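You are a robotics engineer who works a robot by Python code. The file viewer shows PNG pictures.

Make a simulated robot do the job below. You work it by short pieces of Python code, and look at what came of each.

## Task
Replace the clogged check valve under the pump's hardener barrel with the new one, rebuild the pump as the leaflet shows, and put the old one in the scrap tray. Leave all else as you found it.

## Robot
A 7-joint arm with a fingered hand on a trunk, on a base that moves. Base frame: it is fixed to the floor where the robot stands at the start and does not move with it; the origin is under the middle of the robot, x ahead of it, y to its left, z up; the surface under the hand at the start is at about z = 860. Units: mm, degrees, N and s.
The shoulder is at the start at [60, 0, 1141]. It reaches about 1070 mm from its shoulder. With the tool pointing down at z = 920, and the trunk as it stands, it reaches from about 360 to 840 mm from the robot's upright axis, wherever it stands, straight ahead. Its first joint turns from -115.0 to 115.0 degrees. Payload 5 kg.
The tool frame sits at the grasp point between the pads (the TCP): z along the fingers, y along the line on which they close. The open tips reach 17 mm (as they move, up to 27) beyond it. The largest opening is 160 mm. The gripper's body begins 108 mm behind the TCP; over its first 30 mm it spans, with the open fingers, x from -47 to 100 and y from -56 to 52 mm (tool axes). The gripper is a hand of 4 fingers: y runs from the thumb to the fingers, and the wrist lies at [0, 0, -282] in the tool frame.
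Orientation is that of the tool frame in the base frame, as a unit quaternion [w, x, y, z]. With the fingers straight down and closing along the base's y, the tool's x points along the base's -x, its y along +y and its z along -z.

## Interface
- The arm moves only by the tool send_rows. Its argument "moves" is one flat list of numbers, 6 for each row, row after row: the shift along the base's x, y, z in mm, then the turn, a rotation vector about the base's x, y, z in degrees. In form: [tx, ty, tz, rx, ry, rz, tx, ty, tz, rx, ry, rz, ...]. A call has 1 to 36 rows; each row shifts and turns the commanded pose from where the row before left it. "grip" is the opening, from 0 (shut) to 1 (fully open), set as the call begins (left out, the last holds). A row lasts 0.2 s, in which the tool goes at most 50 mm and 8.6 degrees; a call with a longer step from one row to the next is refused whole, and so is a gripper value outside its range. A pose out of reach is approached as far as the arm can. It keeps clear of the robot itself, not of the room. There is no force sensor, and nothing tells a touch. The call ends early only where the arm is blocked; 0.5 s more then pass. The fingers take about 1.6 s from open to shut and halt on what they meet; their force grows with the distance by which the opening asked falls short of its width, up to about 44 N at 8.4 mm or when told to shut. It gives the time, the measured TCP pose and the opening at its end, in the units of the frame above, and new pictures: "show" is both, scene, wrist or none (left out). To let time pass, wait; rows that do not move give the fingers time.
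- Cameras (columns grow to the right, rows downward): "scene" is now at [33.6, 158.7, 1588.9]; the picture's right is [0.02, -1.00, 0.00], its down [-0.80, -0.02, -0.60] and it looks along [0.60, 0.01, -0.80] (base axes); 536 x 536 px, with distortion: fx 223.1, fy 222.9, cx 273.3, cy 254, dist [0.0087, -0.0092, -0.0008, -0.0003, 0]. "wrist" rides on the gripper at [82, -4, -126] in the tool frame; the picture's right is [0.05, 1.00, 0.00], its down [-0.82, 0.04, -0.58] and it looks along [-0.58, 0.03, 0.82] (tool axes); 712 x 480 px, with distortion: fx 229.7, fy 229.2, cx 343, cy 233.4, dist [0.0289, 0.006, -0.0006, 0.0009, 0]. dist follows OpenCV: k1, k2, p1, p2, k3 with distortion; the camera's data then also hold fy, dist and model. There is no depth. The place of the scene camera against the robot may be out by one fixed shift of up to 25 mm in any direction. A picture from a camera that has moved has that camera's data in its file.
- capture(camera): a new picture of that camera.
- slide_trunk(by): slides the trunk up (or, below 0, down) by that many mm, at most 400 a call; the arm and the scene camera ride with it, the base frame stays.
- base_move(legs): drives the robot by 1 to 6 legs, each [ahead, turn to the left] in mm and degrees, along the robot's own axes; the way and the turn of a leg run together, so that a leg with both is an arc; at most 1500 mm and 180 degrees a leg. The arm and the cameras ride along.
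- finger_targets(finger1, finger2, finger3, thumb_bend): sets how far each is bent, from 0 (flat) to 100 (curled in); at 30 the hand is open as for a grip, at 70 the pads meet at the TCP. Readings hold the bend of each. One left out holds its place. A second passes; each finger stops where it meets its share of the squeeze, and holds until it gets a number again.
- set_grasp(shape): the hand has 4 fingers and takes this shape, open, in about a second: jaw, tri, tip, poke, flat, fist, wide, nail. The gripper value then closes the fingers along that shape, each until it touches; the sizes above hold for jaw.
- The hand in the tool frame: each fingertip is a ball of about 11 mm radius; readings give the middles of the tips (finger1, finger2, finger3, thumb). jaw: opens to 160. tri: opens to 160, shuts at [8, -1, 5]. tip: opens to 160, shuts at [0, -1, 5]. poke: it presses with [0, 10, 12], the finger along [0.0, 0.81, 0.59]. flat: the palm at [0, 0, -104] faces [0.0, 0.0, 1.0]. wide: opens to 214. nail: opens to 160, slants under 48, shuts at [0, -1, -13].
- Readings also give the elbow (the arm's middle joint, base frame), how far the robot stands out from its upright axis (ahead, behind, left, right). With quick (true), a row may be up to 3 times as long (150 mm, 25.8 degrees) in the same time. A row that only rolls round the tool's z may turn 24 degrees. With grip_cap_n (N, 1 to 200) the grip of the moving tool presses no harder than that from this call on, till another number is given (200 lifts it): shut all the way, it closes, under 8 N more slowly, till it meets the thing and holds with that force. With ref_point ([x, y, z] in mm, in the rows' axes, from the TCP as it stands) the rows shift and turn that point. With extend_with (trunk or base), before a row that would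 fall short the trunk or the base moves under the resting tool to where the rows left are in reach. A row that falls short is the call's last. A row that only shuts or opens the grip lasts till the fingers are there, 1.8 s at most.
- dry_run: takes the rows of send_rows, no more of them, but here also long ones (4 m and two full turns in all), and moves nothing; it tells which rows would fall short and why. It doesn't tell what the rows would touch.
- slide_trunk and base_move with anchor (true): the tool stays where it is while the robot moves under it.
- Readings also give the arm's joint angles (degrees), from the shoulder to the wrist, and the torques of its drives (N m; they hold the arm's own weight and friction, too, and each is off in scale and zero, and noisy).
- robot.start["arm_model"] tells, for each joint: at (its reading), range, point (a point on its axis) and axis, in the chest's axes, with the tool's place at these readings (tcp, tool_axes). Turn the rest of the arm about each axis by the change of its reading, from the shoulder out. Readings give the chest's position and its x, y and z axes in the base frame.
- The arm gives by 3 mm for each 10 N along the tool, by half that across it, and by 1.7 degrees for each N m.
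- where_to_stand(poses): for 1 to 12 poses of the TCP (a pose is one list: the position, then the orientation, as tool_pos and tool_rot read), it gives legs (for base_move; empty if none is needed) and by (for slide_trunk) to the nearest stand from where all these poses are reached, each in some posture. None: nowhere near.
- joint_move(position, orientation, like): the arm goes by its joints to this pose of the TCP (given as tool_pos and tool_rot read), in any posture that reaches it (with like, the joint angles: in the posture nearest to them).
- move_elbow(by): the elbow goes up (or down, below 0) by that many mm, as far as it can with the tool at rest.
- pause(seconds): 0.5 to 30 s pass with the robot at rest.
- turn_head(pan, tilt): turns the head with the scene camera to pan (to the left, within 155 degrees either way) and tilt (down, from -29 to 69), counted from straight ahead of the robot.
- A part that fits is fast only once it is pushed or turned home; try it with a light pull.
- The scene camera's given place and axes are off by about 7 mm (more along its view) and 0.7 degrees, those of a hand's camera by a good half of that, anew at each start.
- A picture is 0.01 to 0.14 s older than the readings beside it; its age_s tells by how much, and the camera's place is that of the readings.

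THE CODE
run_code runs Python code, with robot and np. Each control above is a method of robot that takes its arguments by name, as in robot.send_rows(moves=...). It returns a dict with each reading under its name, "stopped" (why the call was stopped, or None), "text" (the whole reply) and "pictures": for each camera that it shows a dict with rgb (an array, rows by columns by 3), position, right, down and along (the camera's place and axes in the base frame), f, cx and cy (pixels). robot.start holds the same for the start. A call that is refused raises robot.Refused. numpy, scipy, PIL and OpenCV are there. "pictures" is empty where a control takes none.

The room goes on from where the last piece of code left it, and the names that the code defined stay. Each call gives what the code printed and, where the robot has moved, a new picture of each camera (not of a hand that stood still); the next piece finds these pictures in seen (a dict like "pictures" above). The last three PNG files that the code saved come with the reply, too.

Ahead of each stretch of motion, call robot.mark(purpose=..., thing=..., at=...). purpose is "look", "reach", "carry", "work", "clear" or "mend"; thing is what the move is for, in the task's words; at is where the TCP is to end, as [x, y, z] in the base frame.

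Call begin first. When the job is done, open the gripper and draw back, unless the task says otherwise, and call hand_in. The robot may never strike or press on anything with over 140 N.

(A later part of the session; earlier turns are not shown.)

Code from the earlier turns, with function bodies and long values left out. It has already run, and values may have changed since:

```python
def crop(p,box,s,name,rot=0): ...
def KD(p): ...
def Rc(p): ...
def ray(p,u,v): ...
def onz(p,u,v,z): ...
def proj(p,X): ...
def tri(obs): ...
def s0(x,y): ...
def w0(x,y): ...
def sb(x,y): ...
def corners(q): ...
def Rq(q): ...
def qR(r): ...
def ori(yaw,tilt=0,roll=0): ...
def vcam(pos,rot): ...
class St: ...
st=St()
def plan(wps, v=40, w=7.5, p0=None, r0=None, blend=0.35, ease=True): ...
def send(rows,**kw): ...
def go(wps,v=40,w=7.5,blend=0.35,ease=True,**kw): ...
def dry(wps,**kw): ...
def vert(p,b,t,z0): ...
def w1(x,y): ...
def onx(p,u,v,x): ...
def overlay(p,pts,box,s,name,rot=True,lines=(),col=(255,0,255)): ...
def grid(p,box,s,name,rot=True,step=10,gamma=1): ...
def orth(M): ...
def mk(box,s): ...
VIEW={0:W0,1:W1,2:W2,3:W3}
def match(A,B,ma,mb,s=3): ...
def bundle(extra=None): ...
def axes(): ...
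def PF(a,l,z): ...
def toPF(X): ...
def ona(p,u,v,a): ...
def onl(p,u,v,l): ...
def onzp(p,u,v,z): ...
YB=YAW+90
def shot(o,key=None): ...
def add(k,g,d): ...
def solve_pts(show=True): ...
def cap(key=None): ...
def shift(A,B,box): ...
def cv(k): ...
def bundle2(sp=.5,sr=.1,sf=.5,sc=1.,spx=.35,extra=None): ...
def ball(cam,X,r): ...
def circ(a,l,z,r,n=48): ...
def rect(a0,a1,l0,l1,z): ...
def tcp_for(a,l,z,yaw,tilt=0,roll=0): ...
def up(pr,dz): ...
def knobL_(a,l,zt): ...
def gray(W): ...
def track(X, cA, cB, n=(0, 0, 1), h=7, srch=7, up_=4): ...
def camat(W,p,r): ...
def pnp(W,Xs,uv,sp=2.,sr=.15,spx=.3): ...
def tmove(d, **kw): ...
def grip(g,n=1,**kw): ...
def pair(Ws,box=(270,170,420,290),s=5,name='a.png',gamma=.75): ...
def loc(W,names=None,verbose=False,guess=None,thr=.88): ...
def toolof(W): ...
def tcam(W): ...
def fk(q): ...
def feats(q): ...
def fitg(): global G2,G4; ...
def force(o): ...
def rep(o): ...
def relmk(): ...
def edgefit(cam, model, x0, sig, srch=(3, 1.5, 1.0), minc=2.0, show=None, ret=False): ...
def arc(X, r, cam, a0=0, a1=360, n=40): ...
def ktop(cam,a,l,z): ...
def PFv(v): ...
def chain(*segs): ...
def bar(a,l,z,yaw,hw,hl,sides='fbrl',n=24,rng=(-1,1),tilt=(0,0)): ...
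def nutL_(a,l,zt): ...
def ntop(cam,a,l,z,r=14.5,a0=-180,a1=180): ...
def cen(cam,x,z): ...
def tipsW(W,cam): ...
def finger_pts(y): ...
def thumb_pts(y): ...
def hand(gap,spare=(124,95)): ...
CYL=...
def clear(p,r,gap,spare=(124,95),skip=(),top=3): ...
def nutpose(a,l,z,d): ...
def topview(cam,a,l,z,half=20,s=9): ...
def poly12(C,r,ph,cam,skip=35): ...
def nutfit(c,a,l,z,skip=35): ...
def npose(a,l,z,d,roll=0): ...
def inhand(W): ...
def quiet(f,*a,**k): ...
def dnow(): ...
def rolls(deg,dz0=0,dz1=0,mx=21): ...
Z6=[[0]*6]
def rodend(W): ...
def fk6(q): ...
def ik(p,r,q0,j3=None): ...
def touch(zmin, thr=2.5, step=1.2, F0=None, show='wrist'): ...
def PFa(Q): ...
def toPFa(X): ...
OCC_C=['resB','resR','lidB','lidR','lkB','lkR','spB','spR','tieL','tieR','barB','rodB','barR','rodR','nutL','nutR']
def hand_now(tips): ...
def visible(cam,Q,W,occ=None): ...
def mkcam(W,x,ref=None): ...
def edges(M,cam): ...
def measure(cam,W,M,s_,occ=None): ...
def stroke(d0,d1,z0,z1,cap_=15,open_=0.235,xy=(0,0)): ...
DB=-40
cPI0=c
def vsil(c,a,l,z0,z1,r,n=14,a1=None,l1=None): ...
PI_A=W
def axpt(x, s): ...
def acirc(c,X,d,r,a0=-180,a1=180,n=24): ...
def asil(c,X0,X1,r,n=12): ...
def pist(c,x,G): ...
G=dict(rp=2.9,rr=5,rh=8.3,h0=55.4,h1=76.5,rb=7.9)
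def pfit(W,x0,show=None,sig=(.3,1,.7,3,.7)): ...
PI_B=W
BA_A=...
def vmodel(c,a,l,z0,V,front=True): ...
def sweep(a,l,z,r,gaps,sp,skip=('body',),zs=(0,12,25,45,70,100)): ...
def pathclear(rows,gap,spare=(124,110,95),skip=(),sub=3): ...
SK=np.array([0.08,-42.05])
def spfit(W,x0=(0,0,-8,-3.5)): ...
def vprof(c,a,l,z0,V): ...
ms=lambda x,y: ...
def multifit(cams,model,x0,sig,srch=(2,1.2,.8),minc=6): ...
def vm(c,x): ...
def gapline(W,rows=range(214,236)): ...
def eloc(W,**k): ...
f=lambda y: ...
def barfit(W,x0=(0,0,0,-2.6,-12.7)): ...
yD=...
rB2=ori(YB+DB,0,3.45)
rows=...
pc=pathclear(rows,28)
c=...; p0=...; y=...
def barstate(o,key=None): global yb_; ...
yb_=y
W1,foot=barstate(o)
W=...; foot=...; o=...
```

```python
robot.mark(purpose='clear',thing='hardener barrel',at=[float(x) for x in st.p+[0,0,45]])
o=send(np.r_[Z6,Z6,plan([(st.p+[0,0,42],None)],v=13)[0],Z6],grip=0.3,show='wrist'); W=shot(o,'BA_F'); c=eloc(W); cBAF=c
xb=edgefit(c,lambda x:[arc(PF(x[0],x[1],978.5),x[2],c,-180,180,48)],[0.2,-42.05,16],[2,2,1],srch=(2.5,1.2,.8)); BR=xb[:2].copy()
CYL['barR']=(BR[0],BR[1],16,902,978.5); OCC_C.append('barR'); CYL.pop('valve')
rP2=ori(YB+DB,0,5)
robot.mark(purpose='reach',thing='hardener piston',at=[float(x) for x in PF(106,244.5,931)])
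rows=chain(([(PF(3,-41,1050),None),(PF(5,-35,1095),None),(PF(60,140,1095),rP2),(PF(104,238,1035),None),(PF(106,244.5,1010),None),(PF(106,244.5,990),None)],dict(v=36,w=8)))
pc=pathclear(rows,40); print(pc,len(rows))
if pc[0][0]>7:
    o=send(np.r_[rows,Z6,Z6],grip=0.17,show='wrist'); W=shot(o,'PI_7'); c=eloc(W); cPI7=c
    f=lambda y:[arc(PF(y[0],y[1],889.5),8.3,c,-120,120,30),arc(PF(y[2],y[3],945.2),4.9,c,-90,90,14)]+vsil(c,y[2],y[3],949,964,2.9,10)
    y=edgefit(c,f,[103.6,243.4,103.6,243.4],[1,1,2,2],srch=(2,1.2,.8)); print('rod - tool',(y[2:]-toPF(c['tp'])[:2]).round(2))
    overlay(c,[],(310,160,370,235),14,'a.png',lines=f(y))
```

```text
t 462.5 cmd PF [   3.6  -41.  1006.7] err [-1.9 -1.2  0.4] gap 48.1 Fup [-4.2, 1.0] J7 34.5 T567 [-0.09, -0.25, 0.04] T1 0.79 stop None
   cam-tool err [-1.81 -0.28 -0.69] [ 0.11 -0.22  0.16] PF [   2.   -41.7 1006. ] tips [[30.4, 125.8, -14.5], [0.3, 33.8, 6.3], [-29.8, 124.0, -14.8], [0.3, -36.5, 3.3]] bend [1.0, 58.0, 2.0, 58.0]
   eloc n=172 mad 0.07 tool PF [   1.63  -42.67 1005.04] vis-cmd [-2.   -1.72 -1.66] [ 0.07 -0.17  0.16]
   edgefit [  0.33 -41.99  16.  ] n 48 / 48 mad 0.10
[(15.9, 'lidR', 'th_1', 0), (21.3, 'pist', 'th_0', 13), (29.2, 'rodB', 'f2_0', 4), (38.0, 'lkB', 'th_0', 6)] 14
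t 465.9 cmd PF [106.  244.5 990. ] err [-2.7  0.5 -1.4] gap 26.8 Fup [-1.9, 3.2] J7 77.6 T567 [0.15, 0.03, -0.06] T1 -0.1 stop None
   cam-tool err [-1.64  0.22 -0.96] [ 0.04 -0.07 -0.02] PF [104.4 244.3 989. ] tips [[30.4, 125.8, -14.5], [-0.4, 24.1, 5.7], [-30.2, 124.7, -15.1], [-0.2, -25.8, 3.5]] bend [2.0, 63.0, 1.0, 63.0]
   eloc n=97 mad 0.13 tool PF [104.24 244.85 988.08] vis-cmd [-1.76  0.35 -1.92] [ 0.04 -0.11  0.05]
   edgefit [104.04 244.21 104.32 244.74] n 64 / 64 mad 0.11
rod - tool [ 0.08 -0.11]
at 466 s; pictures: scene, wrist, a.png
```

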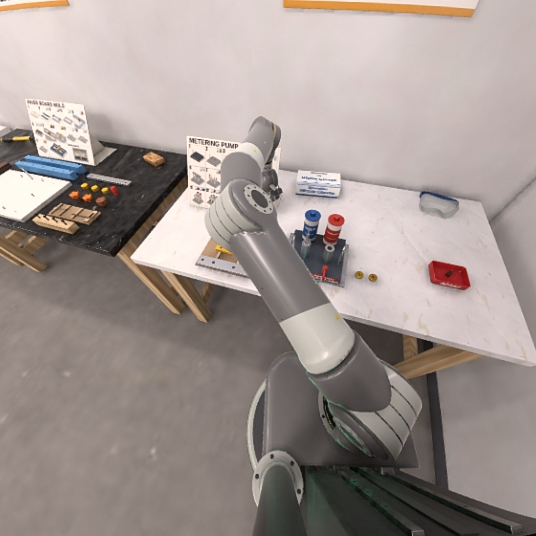

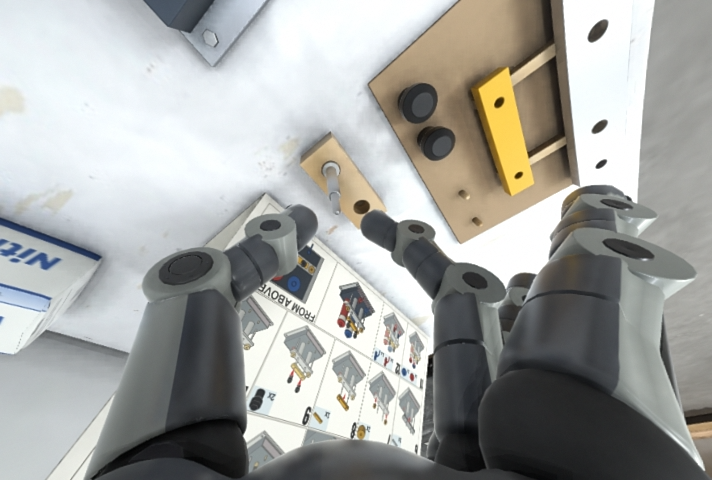

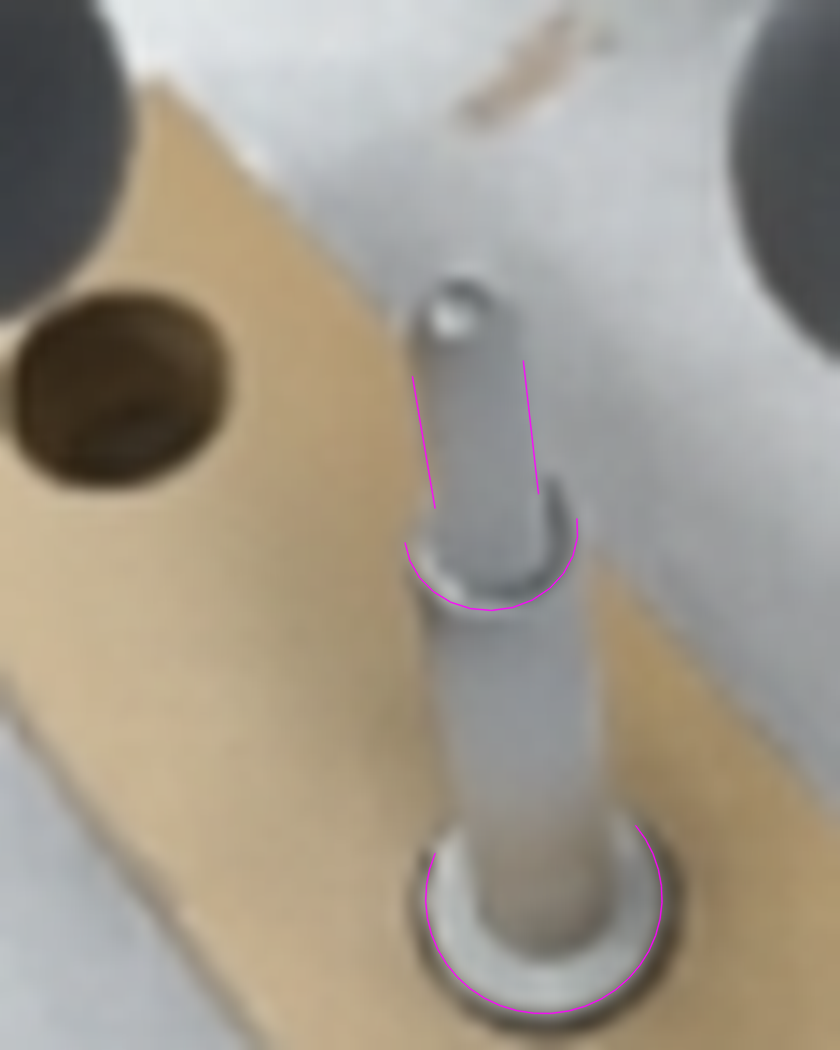

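```python
p0=st.p.copy()
rows=plan([(p0+PFv([-.5,-1.1,-12]),None),(p0+PFv([-.5,-1.1,-56.7]),None)],v=10)[0]
o=send(np.r_[rows,Z6],show='wrist'); W=shot(o,'PI_8'); c=eloc(W)
tc=tcam(W); f=lambda y:pist(tc,y,G)[:6]
y=edgefit(tc,f,[0,0,0,-5,-15.2],(.7,1,.5,1,1),srch=(2,1.2,.9,.8))
overlay(tc,[],(305,160,375,285),9,'a.png',lines=f(y))
pair([PI_B,W],box=(310,160,365,285),s=9,name='b.png')
```

```text
t 467.7 cmd PF [105.5 243.4 933.3] err [-1.3 -0.2 -3.1] gap 26.8 Fup [-1.7, 2.6] J7 72.7 T567 [0.23, 0.0, -0.05] T1 0.18 stop None
   cam-tool err [-1.01 -0.46 -2.04] [ 0.08 -0.16 -0.02] PF [104.6 242.7 931.3] tips [[30.4, 125.8, -14.5], [-0.4, 24.1, 5.7], [-30.2, 124.7, -15.1], [-0.2, -25.8, 3.5]] bend [2.0, 63.0, 1.0, 63.0]
   eloc n=69 mad 0.14 tool PF [103.57 242.82 931.78] vis-cmd [-1.93 -0.58 -1.52] [ 0.   -0.34  0.05]
   edgefit [ -0.57   0.46   0.82  -5.03 -15.29] n 66 / 74 mad 0.11
at 468 s; pictures: scene, wrist, a.png, b.png
```

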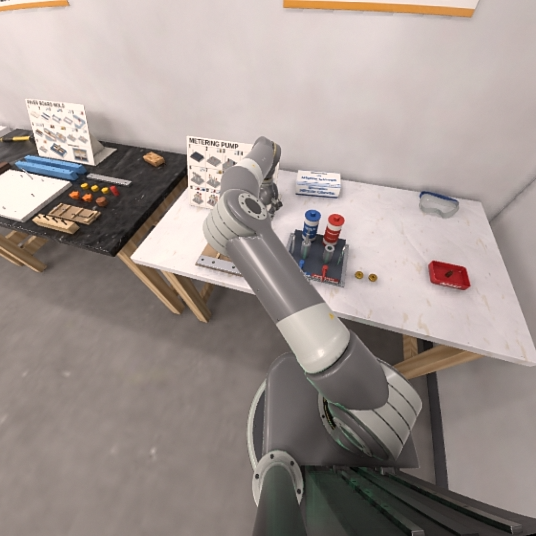

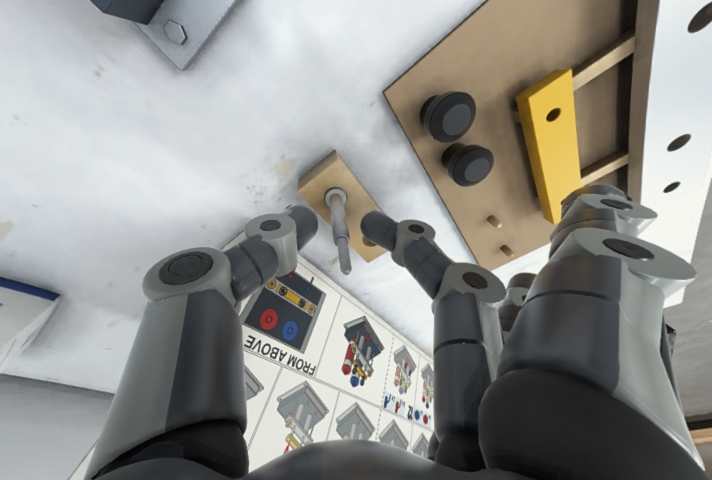

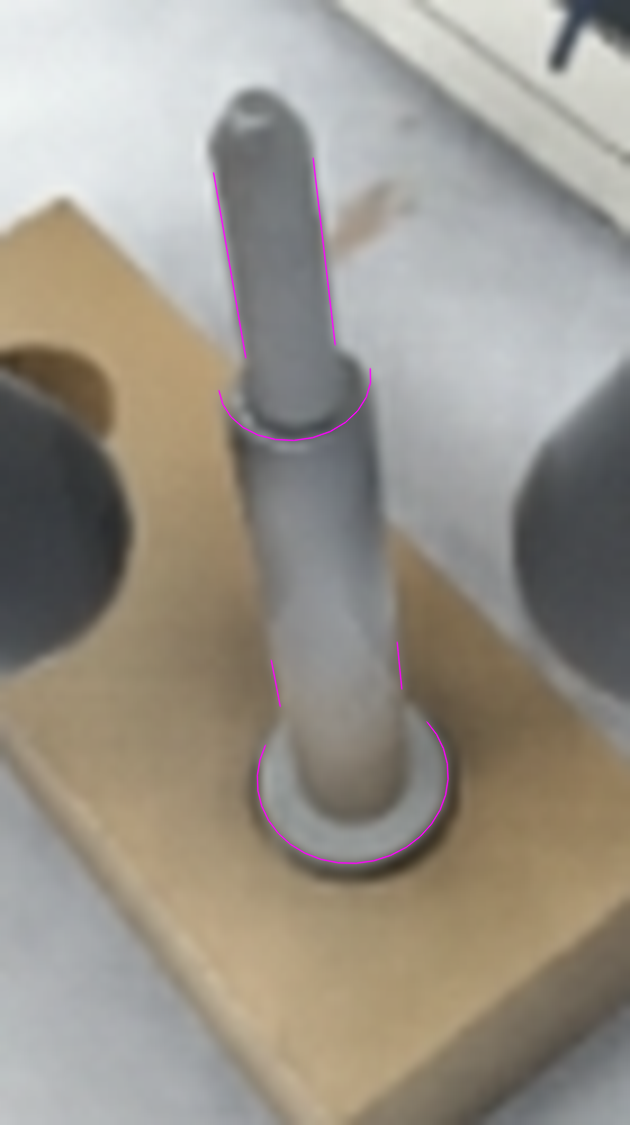

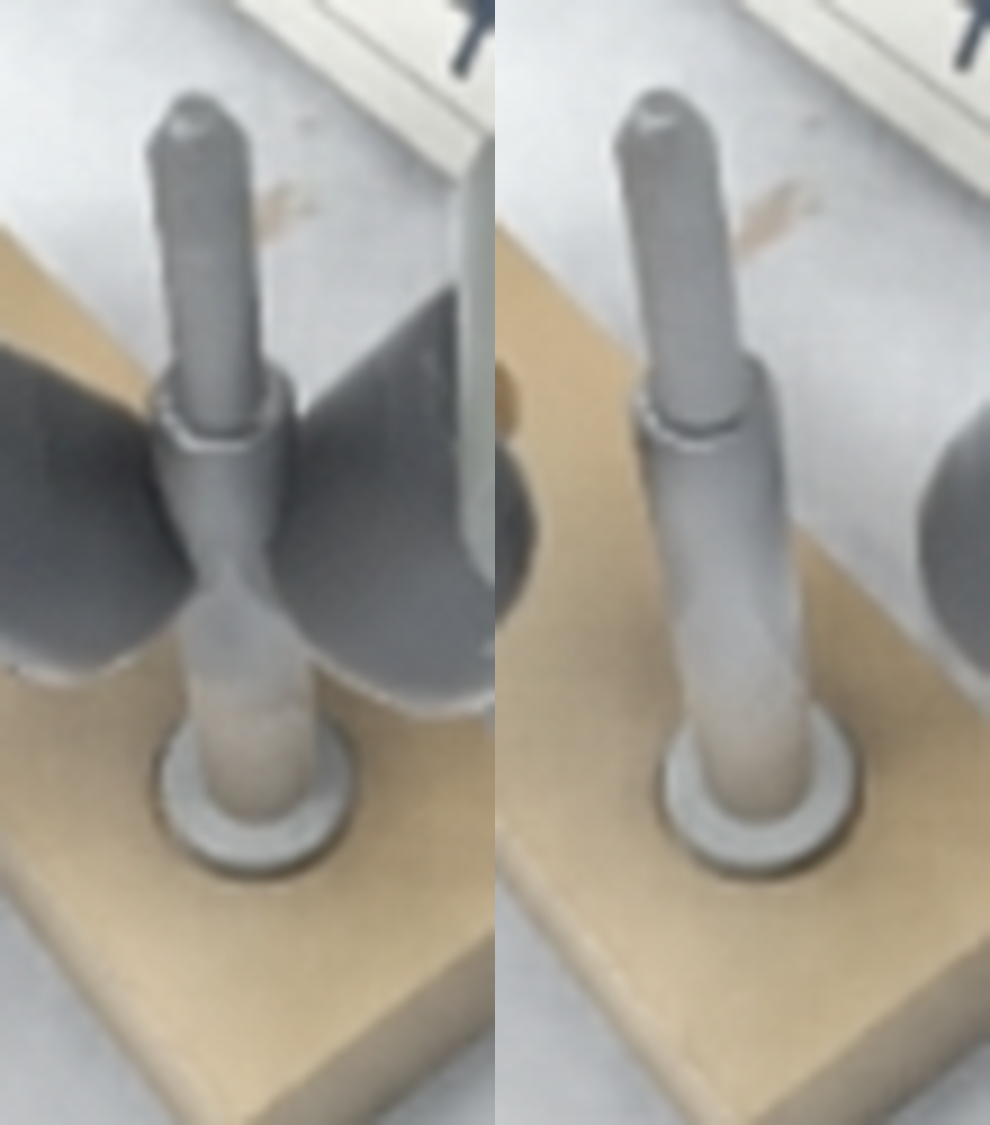

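```python
rows=np.array(Z6*3,float); v=st.r.apply([-.4,.5,0]); v[2]=0; rows[0,:3]=v
o=send(rows,grip=0,grip_cap_n=14); o=send(Z6*2,show='wrist'); PI_D=shot(o,'PI_D'); tc=tcam(PI_D)
y=edgefit(tc,lambda y:pist(tc,y,G)[:6],[0,0,0.5,-5,-15.2],(.7,1,.5,1,1),srch=(2,1.2,.9,.8))
if 4<o['finger_gap']<11 and abs(y[3]+5)<1.6:
    robot.mark(purpose='carry',thing='hardener piston',at=[float(x) for x in PF(2.5,-40.5,1017)])
    CYL.pop('pist'); p0=st.p.copy()
    rows=chain(([(p0+[0,0,24],None)],dict(v=4.5,ease=False)),([(p0+[0,0,50],None)],dict(v=9,ease=False)))
    o=send(np.r_[rows,Z6],show='wrist'); W=shot(o,'PI_9'); yP=pfit(W,y)
    pair([VIEW['PI_4'],PI_D,W],box=(310,160,365,285),s=9)
```

```text
t 469.8 cmd PF [105.4 244.  933.3] err [-1.4 -0.8 -3.1] gap 6.3 Fup [-2.0, 0.8] J7 72.6 T567 [0.2, -0.05, 0.0] T1 0.12 stop None
t 470.4 cmd PF [105.4 244.  933.3] err [-1.4 -0.8 -3. ] gap 6.3 Fup [-2.2, 1.6] J7 72.6 T567 [0.14, -0.08, -0.02] T1 0.2 stop None
   cam-tool err [-1.02 -0.96 -2.01] [ 0.08 -0.18  0.  ] PF [104.6 242.8 931.3] tips [[29.9, 97.9, 4.0], [0.3, 12.5, 5.3], [-30.4, 94.6, 5.5], [0.3, -14.4, 4.7]] bend [24.0, 69.0, 26.0, 68.0]
   edgefit [ -0.35   0.05   0.53  -4.65 -15.85] n 65 / 74 mad 0.10
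t 472.6 cmd PF [105.4 244.  983.3] err [-2.7 -1.  -0.2] gap 6.3 Fup [-2.3, 2.1] J7 76.6 T567 [0.08, -0.18, 0.08] T1 -0.05 stop None
   cam-tool err [-1.9   0.22 -2.3 ] [ 0.09 -0.08  0.08] PF [103.5 243.8 981. ] tips [[29.9, 97.9, 4.0], [0.3, 12.5, 5.3], [-30.4, 94.6, 5.5], [0.3, -14.4, 4.7]] bend [24.0, 69.0, 27.0, 68.0]
   edgefit [ -0.03  -0.08   1.36  -4.91 -17.3 ] n 101 / 114 mad 0.17
at 473 s; pictures: scene, wrist, a.png
```

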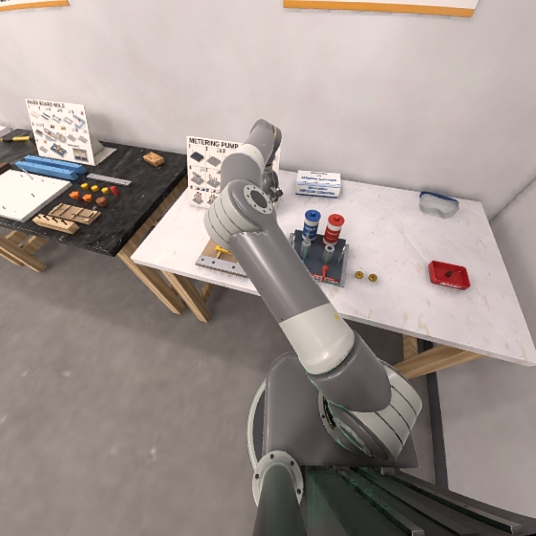

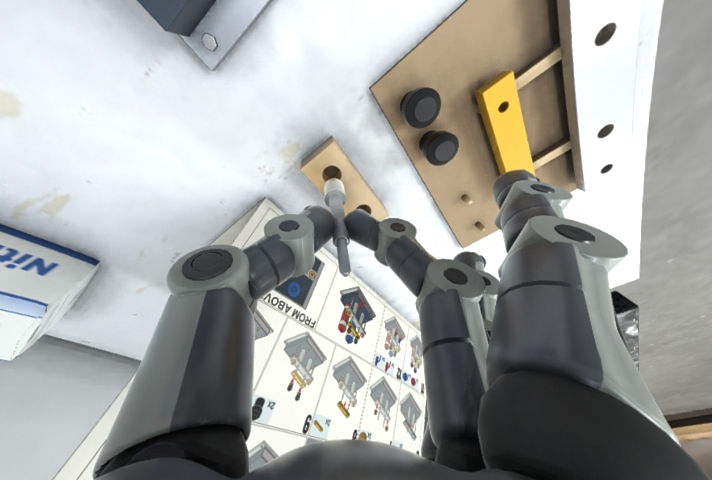

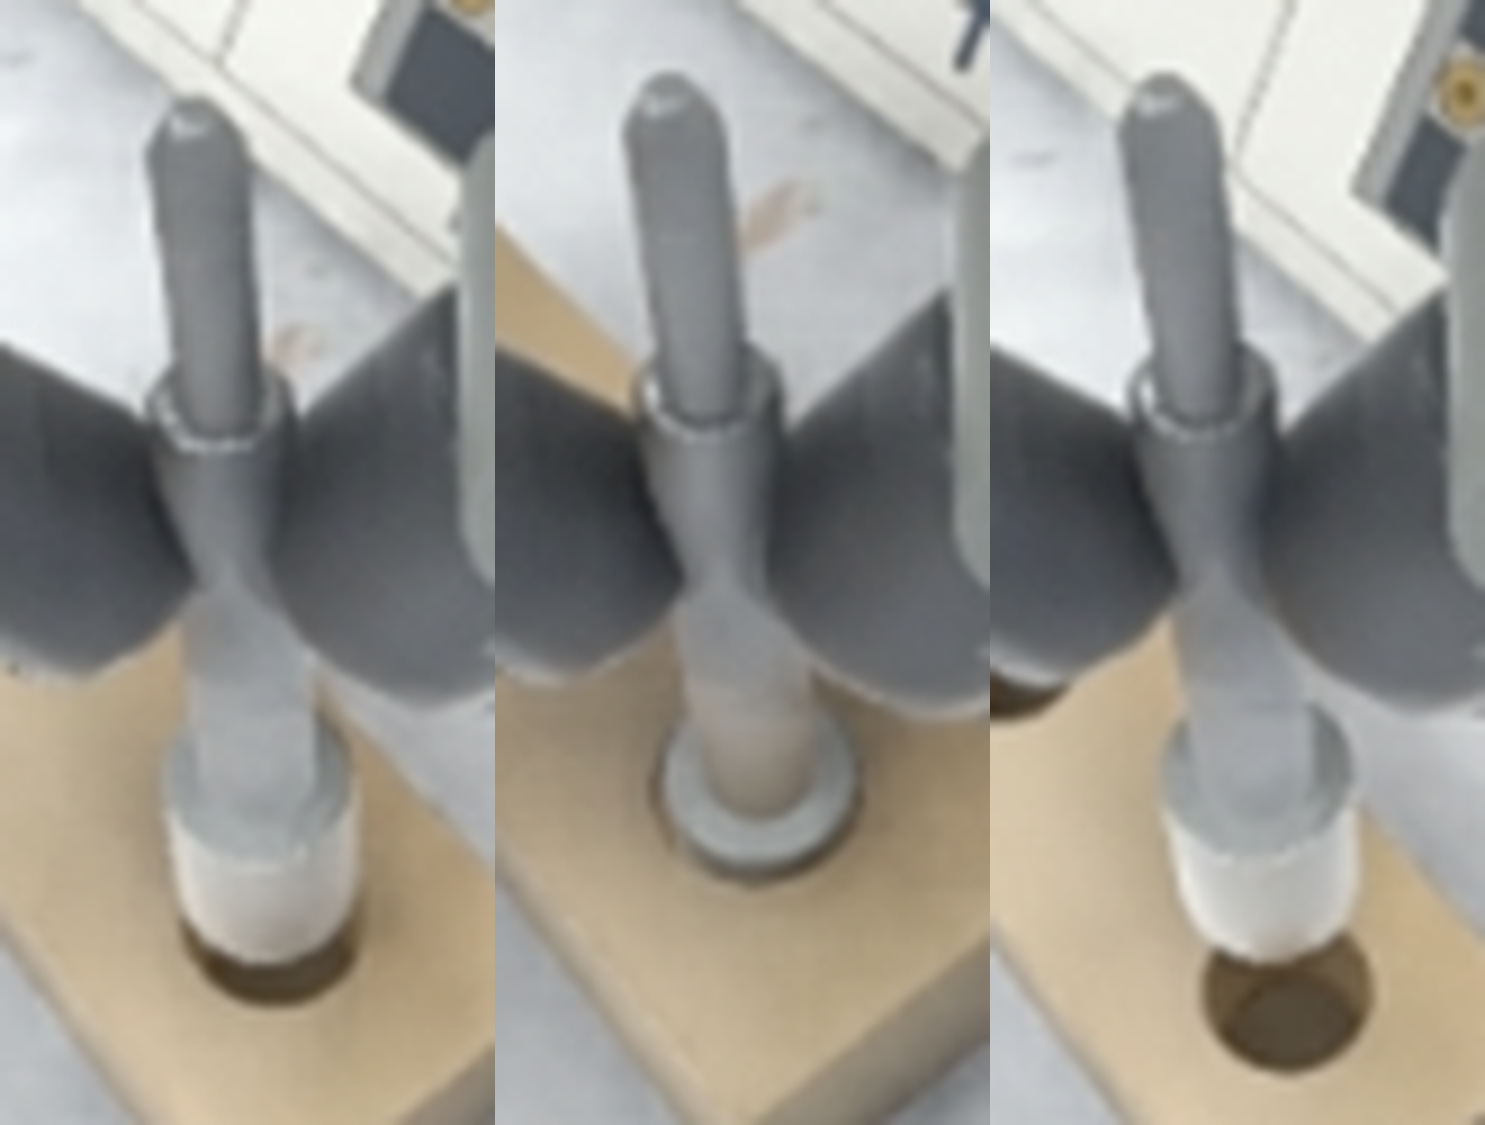

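```python
rows=chain(([(PF(103,236,1040),None),(PF(58,115,1132),None),(PF(8,-30,1130),None),(PF(2.4,-40.4,1095),None),(PF(2.4,-40.4,1055),None)],dict(v=30)))
pc=pathclear(rows,8); print(pc,len(rows))
o=send(np.r_[rows,Z6,Z6],show='wrist'); W=shot(o,'PI_10'); c=eloc(W); cPI10=c
yP=pfit(W,yP)
xb=edgefit(c,lambda x:[arc(PF(x[0],x[1],978.5),x[2],c,-130,130,48)],[*BR,16],[2,2,.1],srch=(2.5,1.2,.8))
def headpos(c,y): return toPF(c['tp']+c['tr'].apply(axpt(y,y[4]+76.5)[0]))
print('head',headpos(c,yP).round(2))
overlay(c,[],(310,150,365,215),16,'a.png',lines=[circ(xb[0],xb[1],978.5,16),circ(xb[0],xb[1],978.5,8.85)]+[c['tp']+c['tr'].apply(l) for l in pist(tcam(W),yP,G)])
```

```text
[(36.3, 'rodB', 'f3_0', 15), (78.0, 'lkB', 'th_0', 8), (84.5, 'kL', 'f1_0', 0), (89.2, 'lidB', 'th_0', 6)] 16
t 476.6 cmd PF [   2.4  -40.4 1055. ] err [-1.5 -1.3  0.1] gap 6.2 Fup [-5.4, 1.3] J7 40.8 T567 [0.05, -0.15, -0.05] T1 0.27 stop None
   cam-tool err [-0.41 -1.37 -1.92] [ 0.03 -0.13 -0.06] PF [   2.4  -41.8 1053.1] tips [[29.9, 97.9, 4.0], [0.3, 12.5, 6.2], [-30.4, 94.6, 5.5], [0.3, -14.4, 4.7]] bend [24.0, 69.0, 27.0, 68.0]
   eloc n=187 mad 0.06 tool PF [   1.35  -42.05 1053.8 ] vis-cmd [-1.05 -1.65 -1.2 ] [ 0.04 -0.13  0.09]
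   edgefit [ -0.14  -0.09   1.13  -4.79 -17.09] n 90 / 114 mad 0.20
   edgefit [  0.31 -42.04  16.  ] n 48 / 48 mad 0.09
head [  0.71 -42.68 994.4 ]
at 477 s; pictures: scene, wrist, a.png
```

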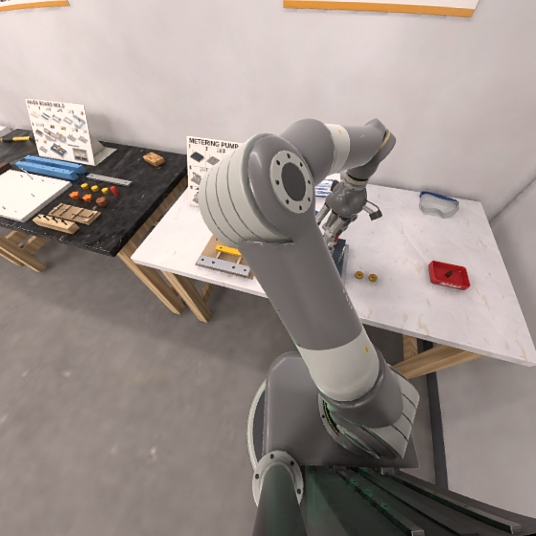

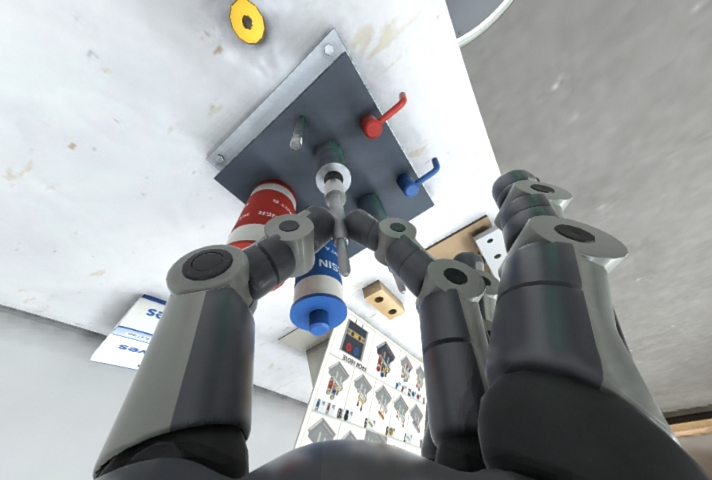

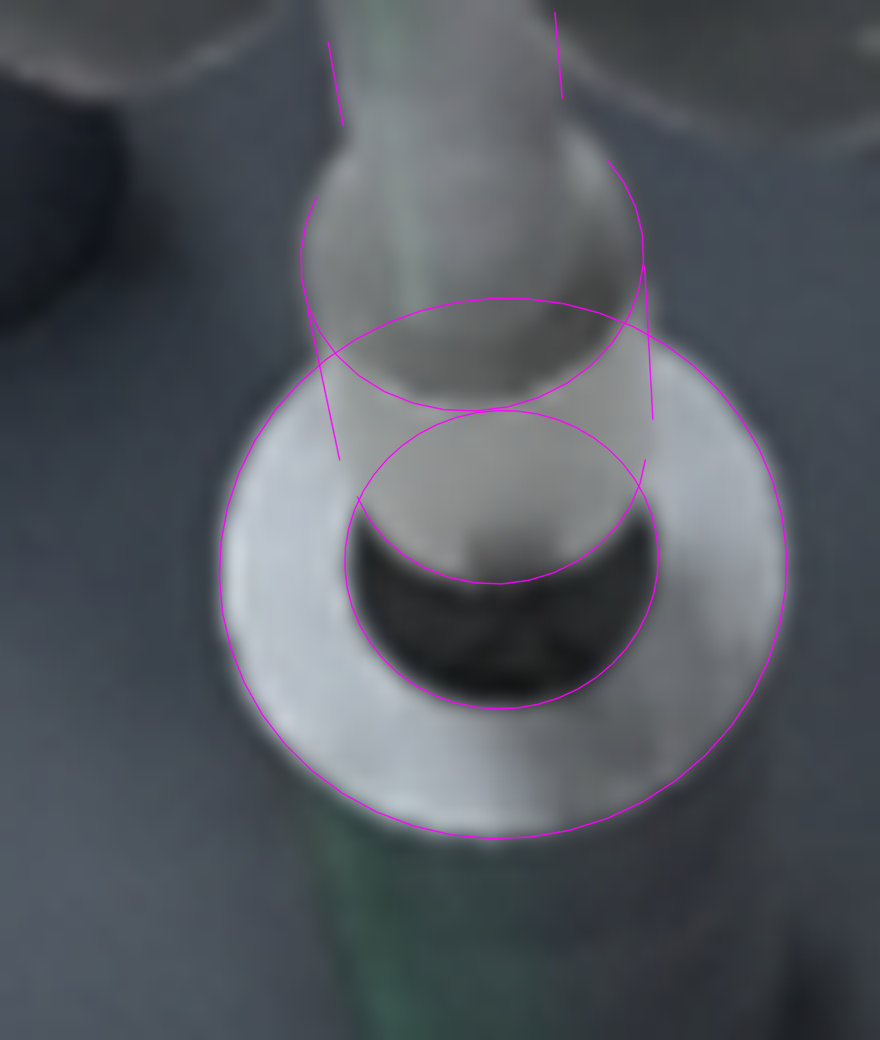

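```python
p0=st.p.copy()
o=send(np.r_[plan([(p0+PFv([-.95,-.05,-6]),None),(p0+PFv([-.95,-.05,-12.5]),None)],v=3.5)[0],Z6],show='wrist'); W1=shot(o,'PI_11'); c=eloc(W1)
xb=edgefit(c,lambda x:[arc(PF(x[0],x[1],978.5),x[2],c,-120,120,48)],[*BR,16],[2,2,.1],srch=(2.5,1.2,.8))
pair([VIEW['PI_5'],W1],box=(310,160,360,215),s=14)
```

```text
t 477.9 cmd PF [   1.5  -40.4 1042.5] err [-2.1 -1.1 -0.7] gap 6.2 Fup [-6.6, 2.0] J7 39.3 T567 [0.09, -0.11, -0.04] T1 0.18 stop None
   cam-tool err [-1.54 -0.8  -2.22] [ 0.13 -0.03  0.09] PF [   0.2  -41.6 1040.3] tips [[29.9, 97.9, 4.0], [0.3, 12.5, 6.2], [-30.4, 94.6, 5.5], [0.3, -14.4, 4.7]] bend [24.0, 69.0, 27.0, 68.0]
   eloc n=191 mad 0.07 tool PF [  -0.22  -42.51 1041.82] vis-cmd [-1.67 -2.06 -0.68] [ 0.04 -0.13  0.13]
   edgefit [  0.2  -42.04  16.02] n 48 / 48 mad 0.10
at 478 s; pictures: scene, wrist, a.png
```

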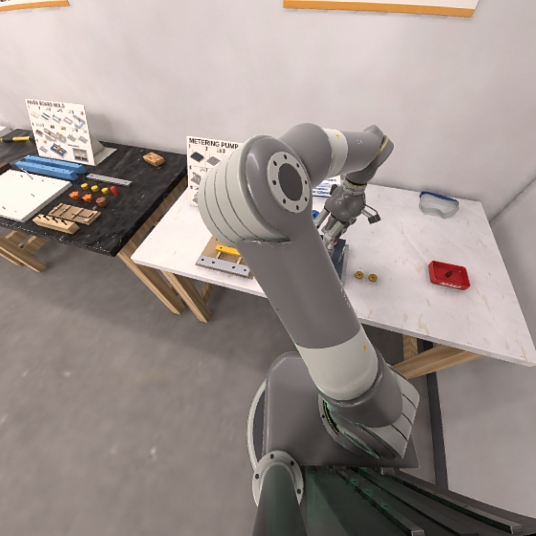

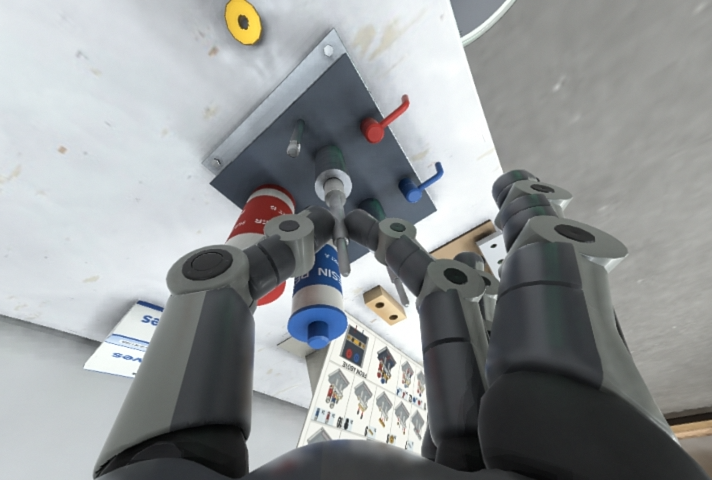

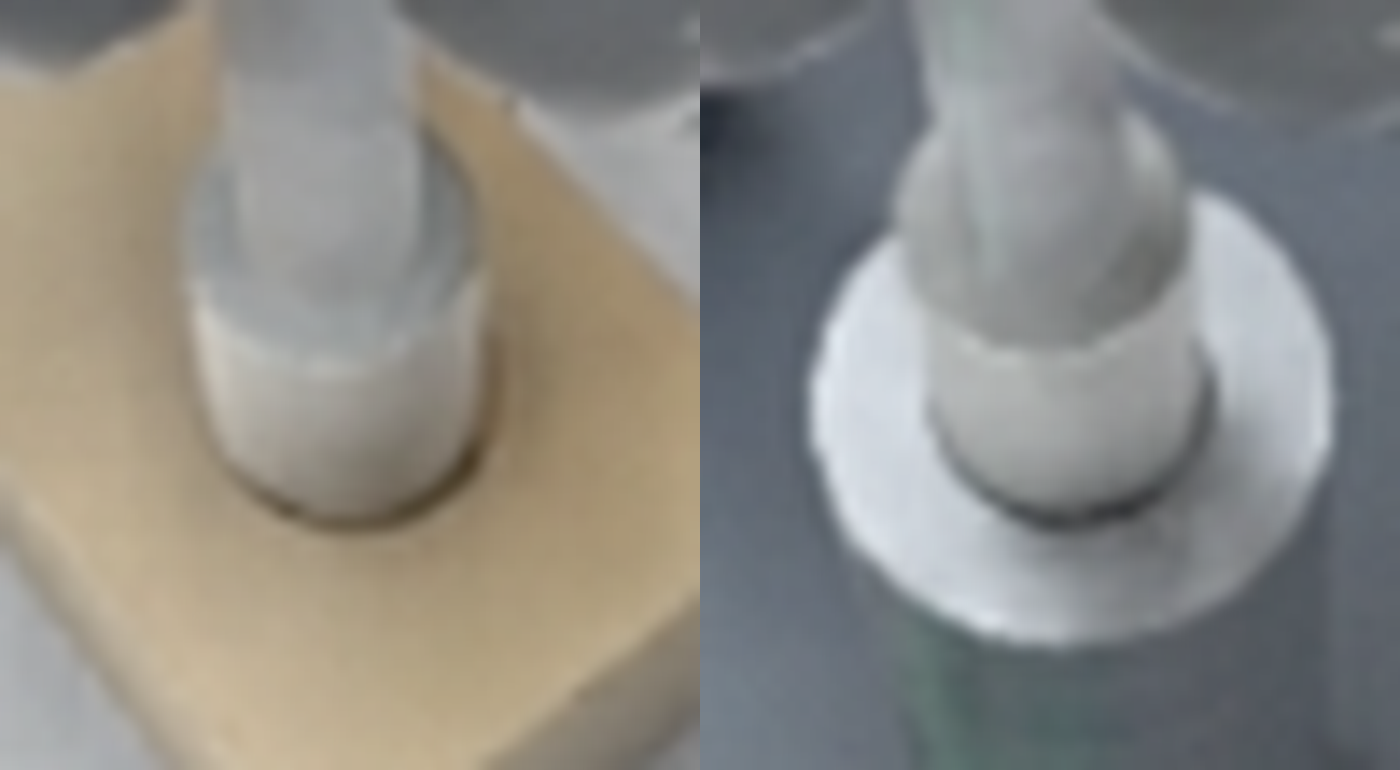

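```python
robot.mark(purpose='work',thing='hardener piston',at=[float(x) for x in PF(1.8,-40.2,1017)])
p0=st.p.copy()
o=send(np.r_[plan([(p0+PFv([.3,.2,-3]),None),(p0+PFv([.3,.2,-8]),None)],v=3)[0],Z6],show='wrist'); W1=shot(o,'PI_12'); c=eloc(W1)
if toPF(c['tp'])[2]-st.p[2]<0.2:
    o=send(np.r_[plan([(p0+PFv([.3,.2,-22]),None)],v=4)[0],Z6],show='wrist'); W2=shot(o,'PI_13'); c=eloc(W2)
    o=touch(1015.5,thr=5,step=1.7); W=shot(o,'PI_E'); c=eloc(W)
    xb=edgefit(c,lambda x:[arc(PF(x[0],x[1],978.5),x[2],c,-70,70,48)],[*BR,16],[2,2,.1],srch=(2.5,1.2,.8))
    pair([PI_A,W2,W],box=(310,160,365,285),s=9)
```

```text
t 479.0 cmd PF [   1.8  -40.2 1034.5] err [-1.9 -1.  -0.3] gap 6.2 Fup [-6.7, 1.2] J7 38.6 T567 [-0.02, -0.19, 0.0] T1 -0.1 stop None
   cam-tool err [-1.34 -1.7  -0.89] [ 0.03 -0.06  0.  ] PF [   0.9  -42.2 1033.6] tips [[29.9, 97.9, 4.0], [0.3, 12.5, 6.2], [-30.4, 94.6, 5.5], [0.3, -14.4, 4.7]] bend [24.0, 69.0, 27.0, 68.0]
   eloc n=183 mad 0.06 tool PF [  -0.38  -41.75 1033.49] vis-cmd [-2.13 -1.5  -1.01] [ 0.03 -0.07  0.06]
t 480.4 cmd PF [   1.8  -40.2 1020.5] err [-1.7 -0.  -2.6] gap 6.2 Fup [-4.5, -0.2] J7 37.0 T567 [0.01, -0.23, 0.01] T1 0.5 stop None
   cam-tool err [-1.46 -1.06 -1.33] [ 0.11 -0.14  0.09] PF [   0.6  -41.6 1019.2] tips [[29.9, 97.9, 4.0], [0.3, 12.5, 6.2], [-30.4, 94.6, 5.5], [0.3, -14.4, 4.7]] bend [24.0, 69.0, 27.0, 68.0]
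   eloc n=185 mad 0.06 tool PF [  -0.49  -41.63 1018.94] vis-cmd [-2.24 -1.38 -1.56] [ 0.04 -0.12  0.07]
   z 1018.8 dF [-0.9  1.8]
   z 1017.1 dF [0.  2.2]
   z 1015.5 dF [-3.2  1.9]
   cam-tool err [-2.57 -0.23 -0.81] [ 0.06 -0.01  0.11] PF [  -0.7  -41.1 1014.7] tips [[29.9, 97.9, 4.0], [0.3, 12.5, 6.2], [-30.4, 94.6, 5.5], [0.3, -14.4, 4.7]] bend [24.0, 69.0, 27.0, 68.0]
   eloc n=178 mad 0.06 tool PF [   0.15  -41.55 1014.94] vis-cmd [-1.6  -1.3  -0.56] [ 0.03 -0.1   0.08]
   edgefit [  0.27 -41.97  16.  ] n 48 / 48 mad 0.09
at 482 s; pictures: scene, wrist, a.png
```

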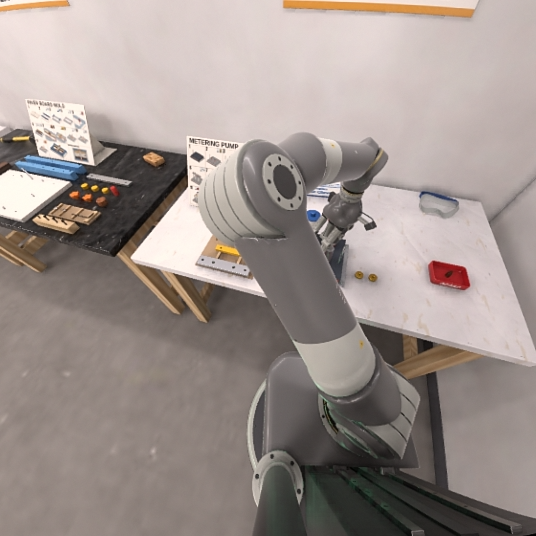

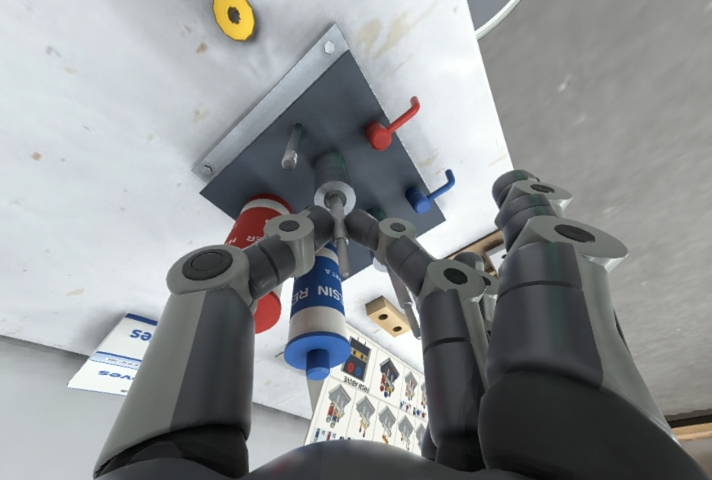

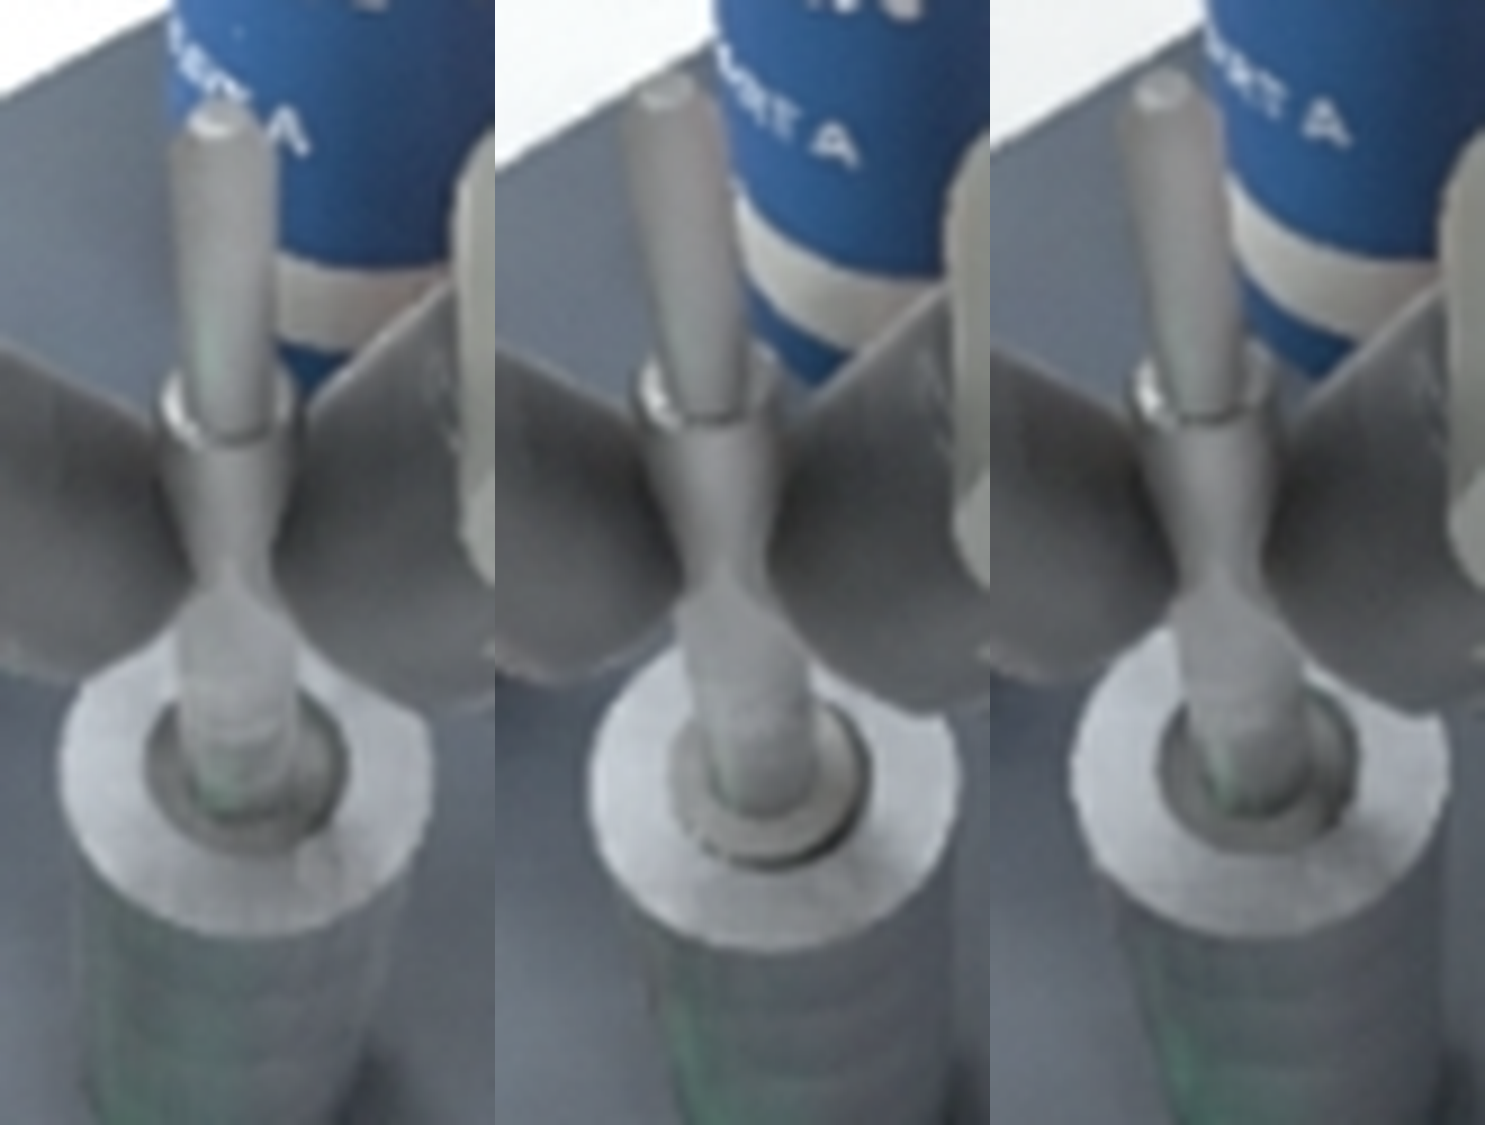

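```python
robot.mark(purpose='clear',thing='hardener piston',at=[float(x) for x in PF(1.8,-40.2,1092)])
o=send(np.r_[Z6,Z6,plan([(PF(1.8,-40.2,1093),None)],v=16)[0],Z6],grip=0.17,show='wrist'); W=shot(o,'PI_F'); c=eloc(W); cPIF=c
CYL['rodR']=(0.3,-42,5,978,1056); OCC_C.append('rodR')
def pins(c,z=1055,r=1.5):
    out=[]
    for l0 in (-42.1,41.6):
        f=lambda y:[arc(PF(y[0],y[1],1031.5),4.8,c,-90,90,14)]+vsil(c,y[0],y[1],1036,1050,2.9,10)
        out.append(edgefit(c,f,[0.1,l0],[2,2],srch=(2,1.2,.8)))
    return out
pins(c); pins(cPI0)
pair([VIEW['PI_0'],W],box=(305,135,415,275),s=6.8)
```

```text
t 484.9 cmd PF [   1.8  -40.2 1093. ] err [-2.7 -0.9 -0.2] gap 27.3 Fup [-6.4, 1.1] J7 45.5 T567 [0.04, -0.28, 0.05] T1 0.67 stop None
   cam-tool err [-1.8  -0.18 -0.81] [ 0.   -0.07  0.02] PF [   0.1  -40.8 1092.2] tips [[30.7, 122.5, -12.9], [-0.4, 24.0, 6.1], [-29.8, 121.7, -12.8], [-0.7, -25.7, 3.9]] bend [2.0, 63.0, 2.0, 63.0]
   eloc n=192 mad 0.06 tool PF [  -0.05  -41.88 1091.99] vis-cmd [-1.85 -1.68 -1.01] [ 0.   -0.12  0.08]
   edgefit [  0.21 -41.44] n 29 / 34 mad 0.11
   edgefit [ 0.99 45.64] n 19 / 34 mad 0.07
   edgefit [  0.43 -42.74] n 29 / 34 mad 0.13
   edgefit [-0.37 40.96] n 31 / 34 mad 0.10
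at 485 s; pictures: scene, wrist, a.png
```

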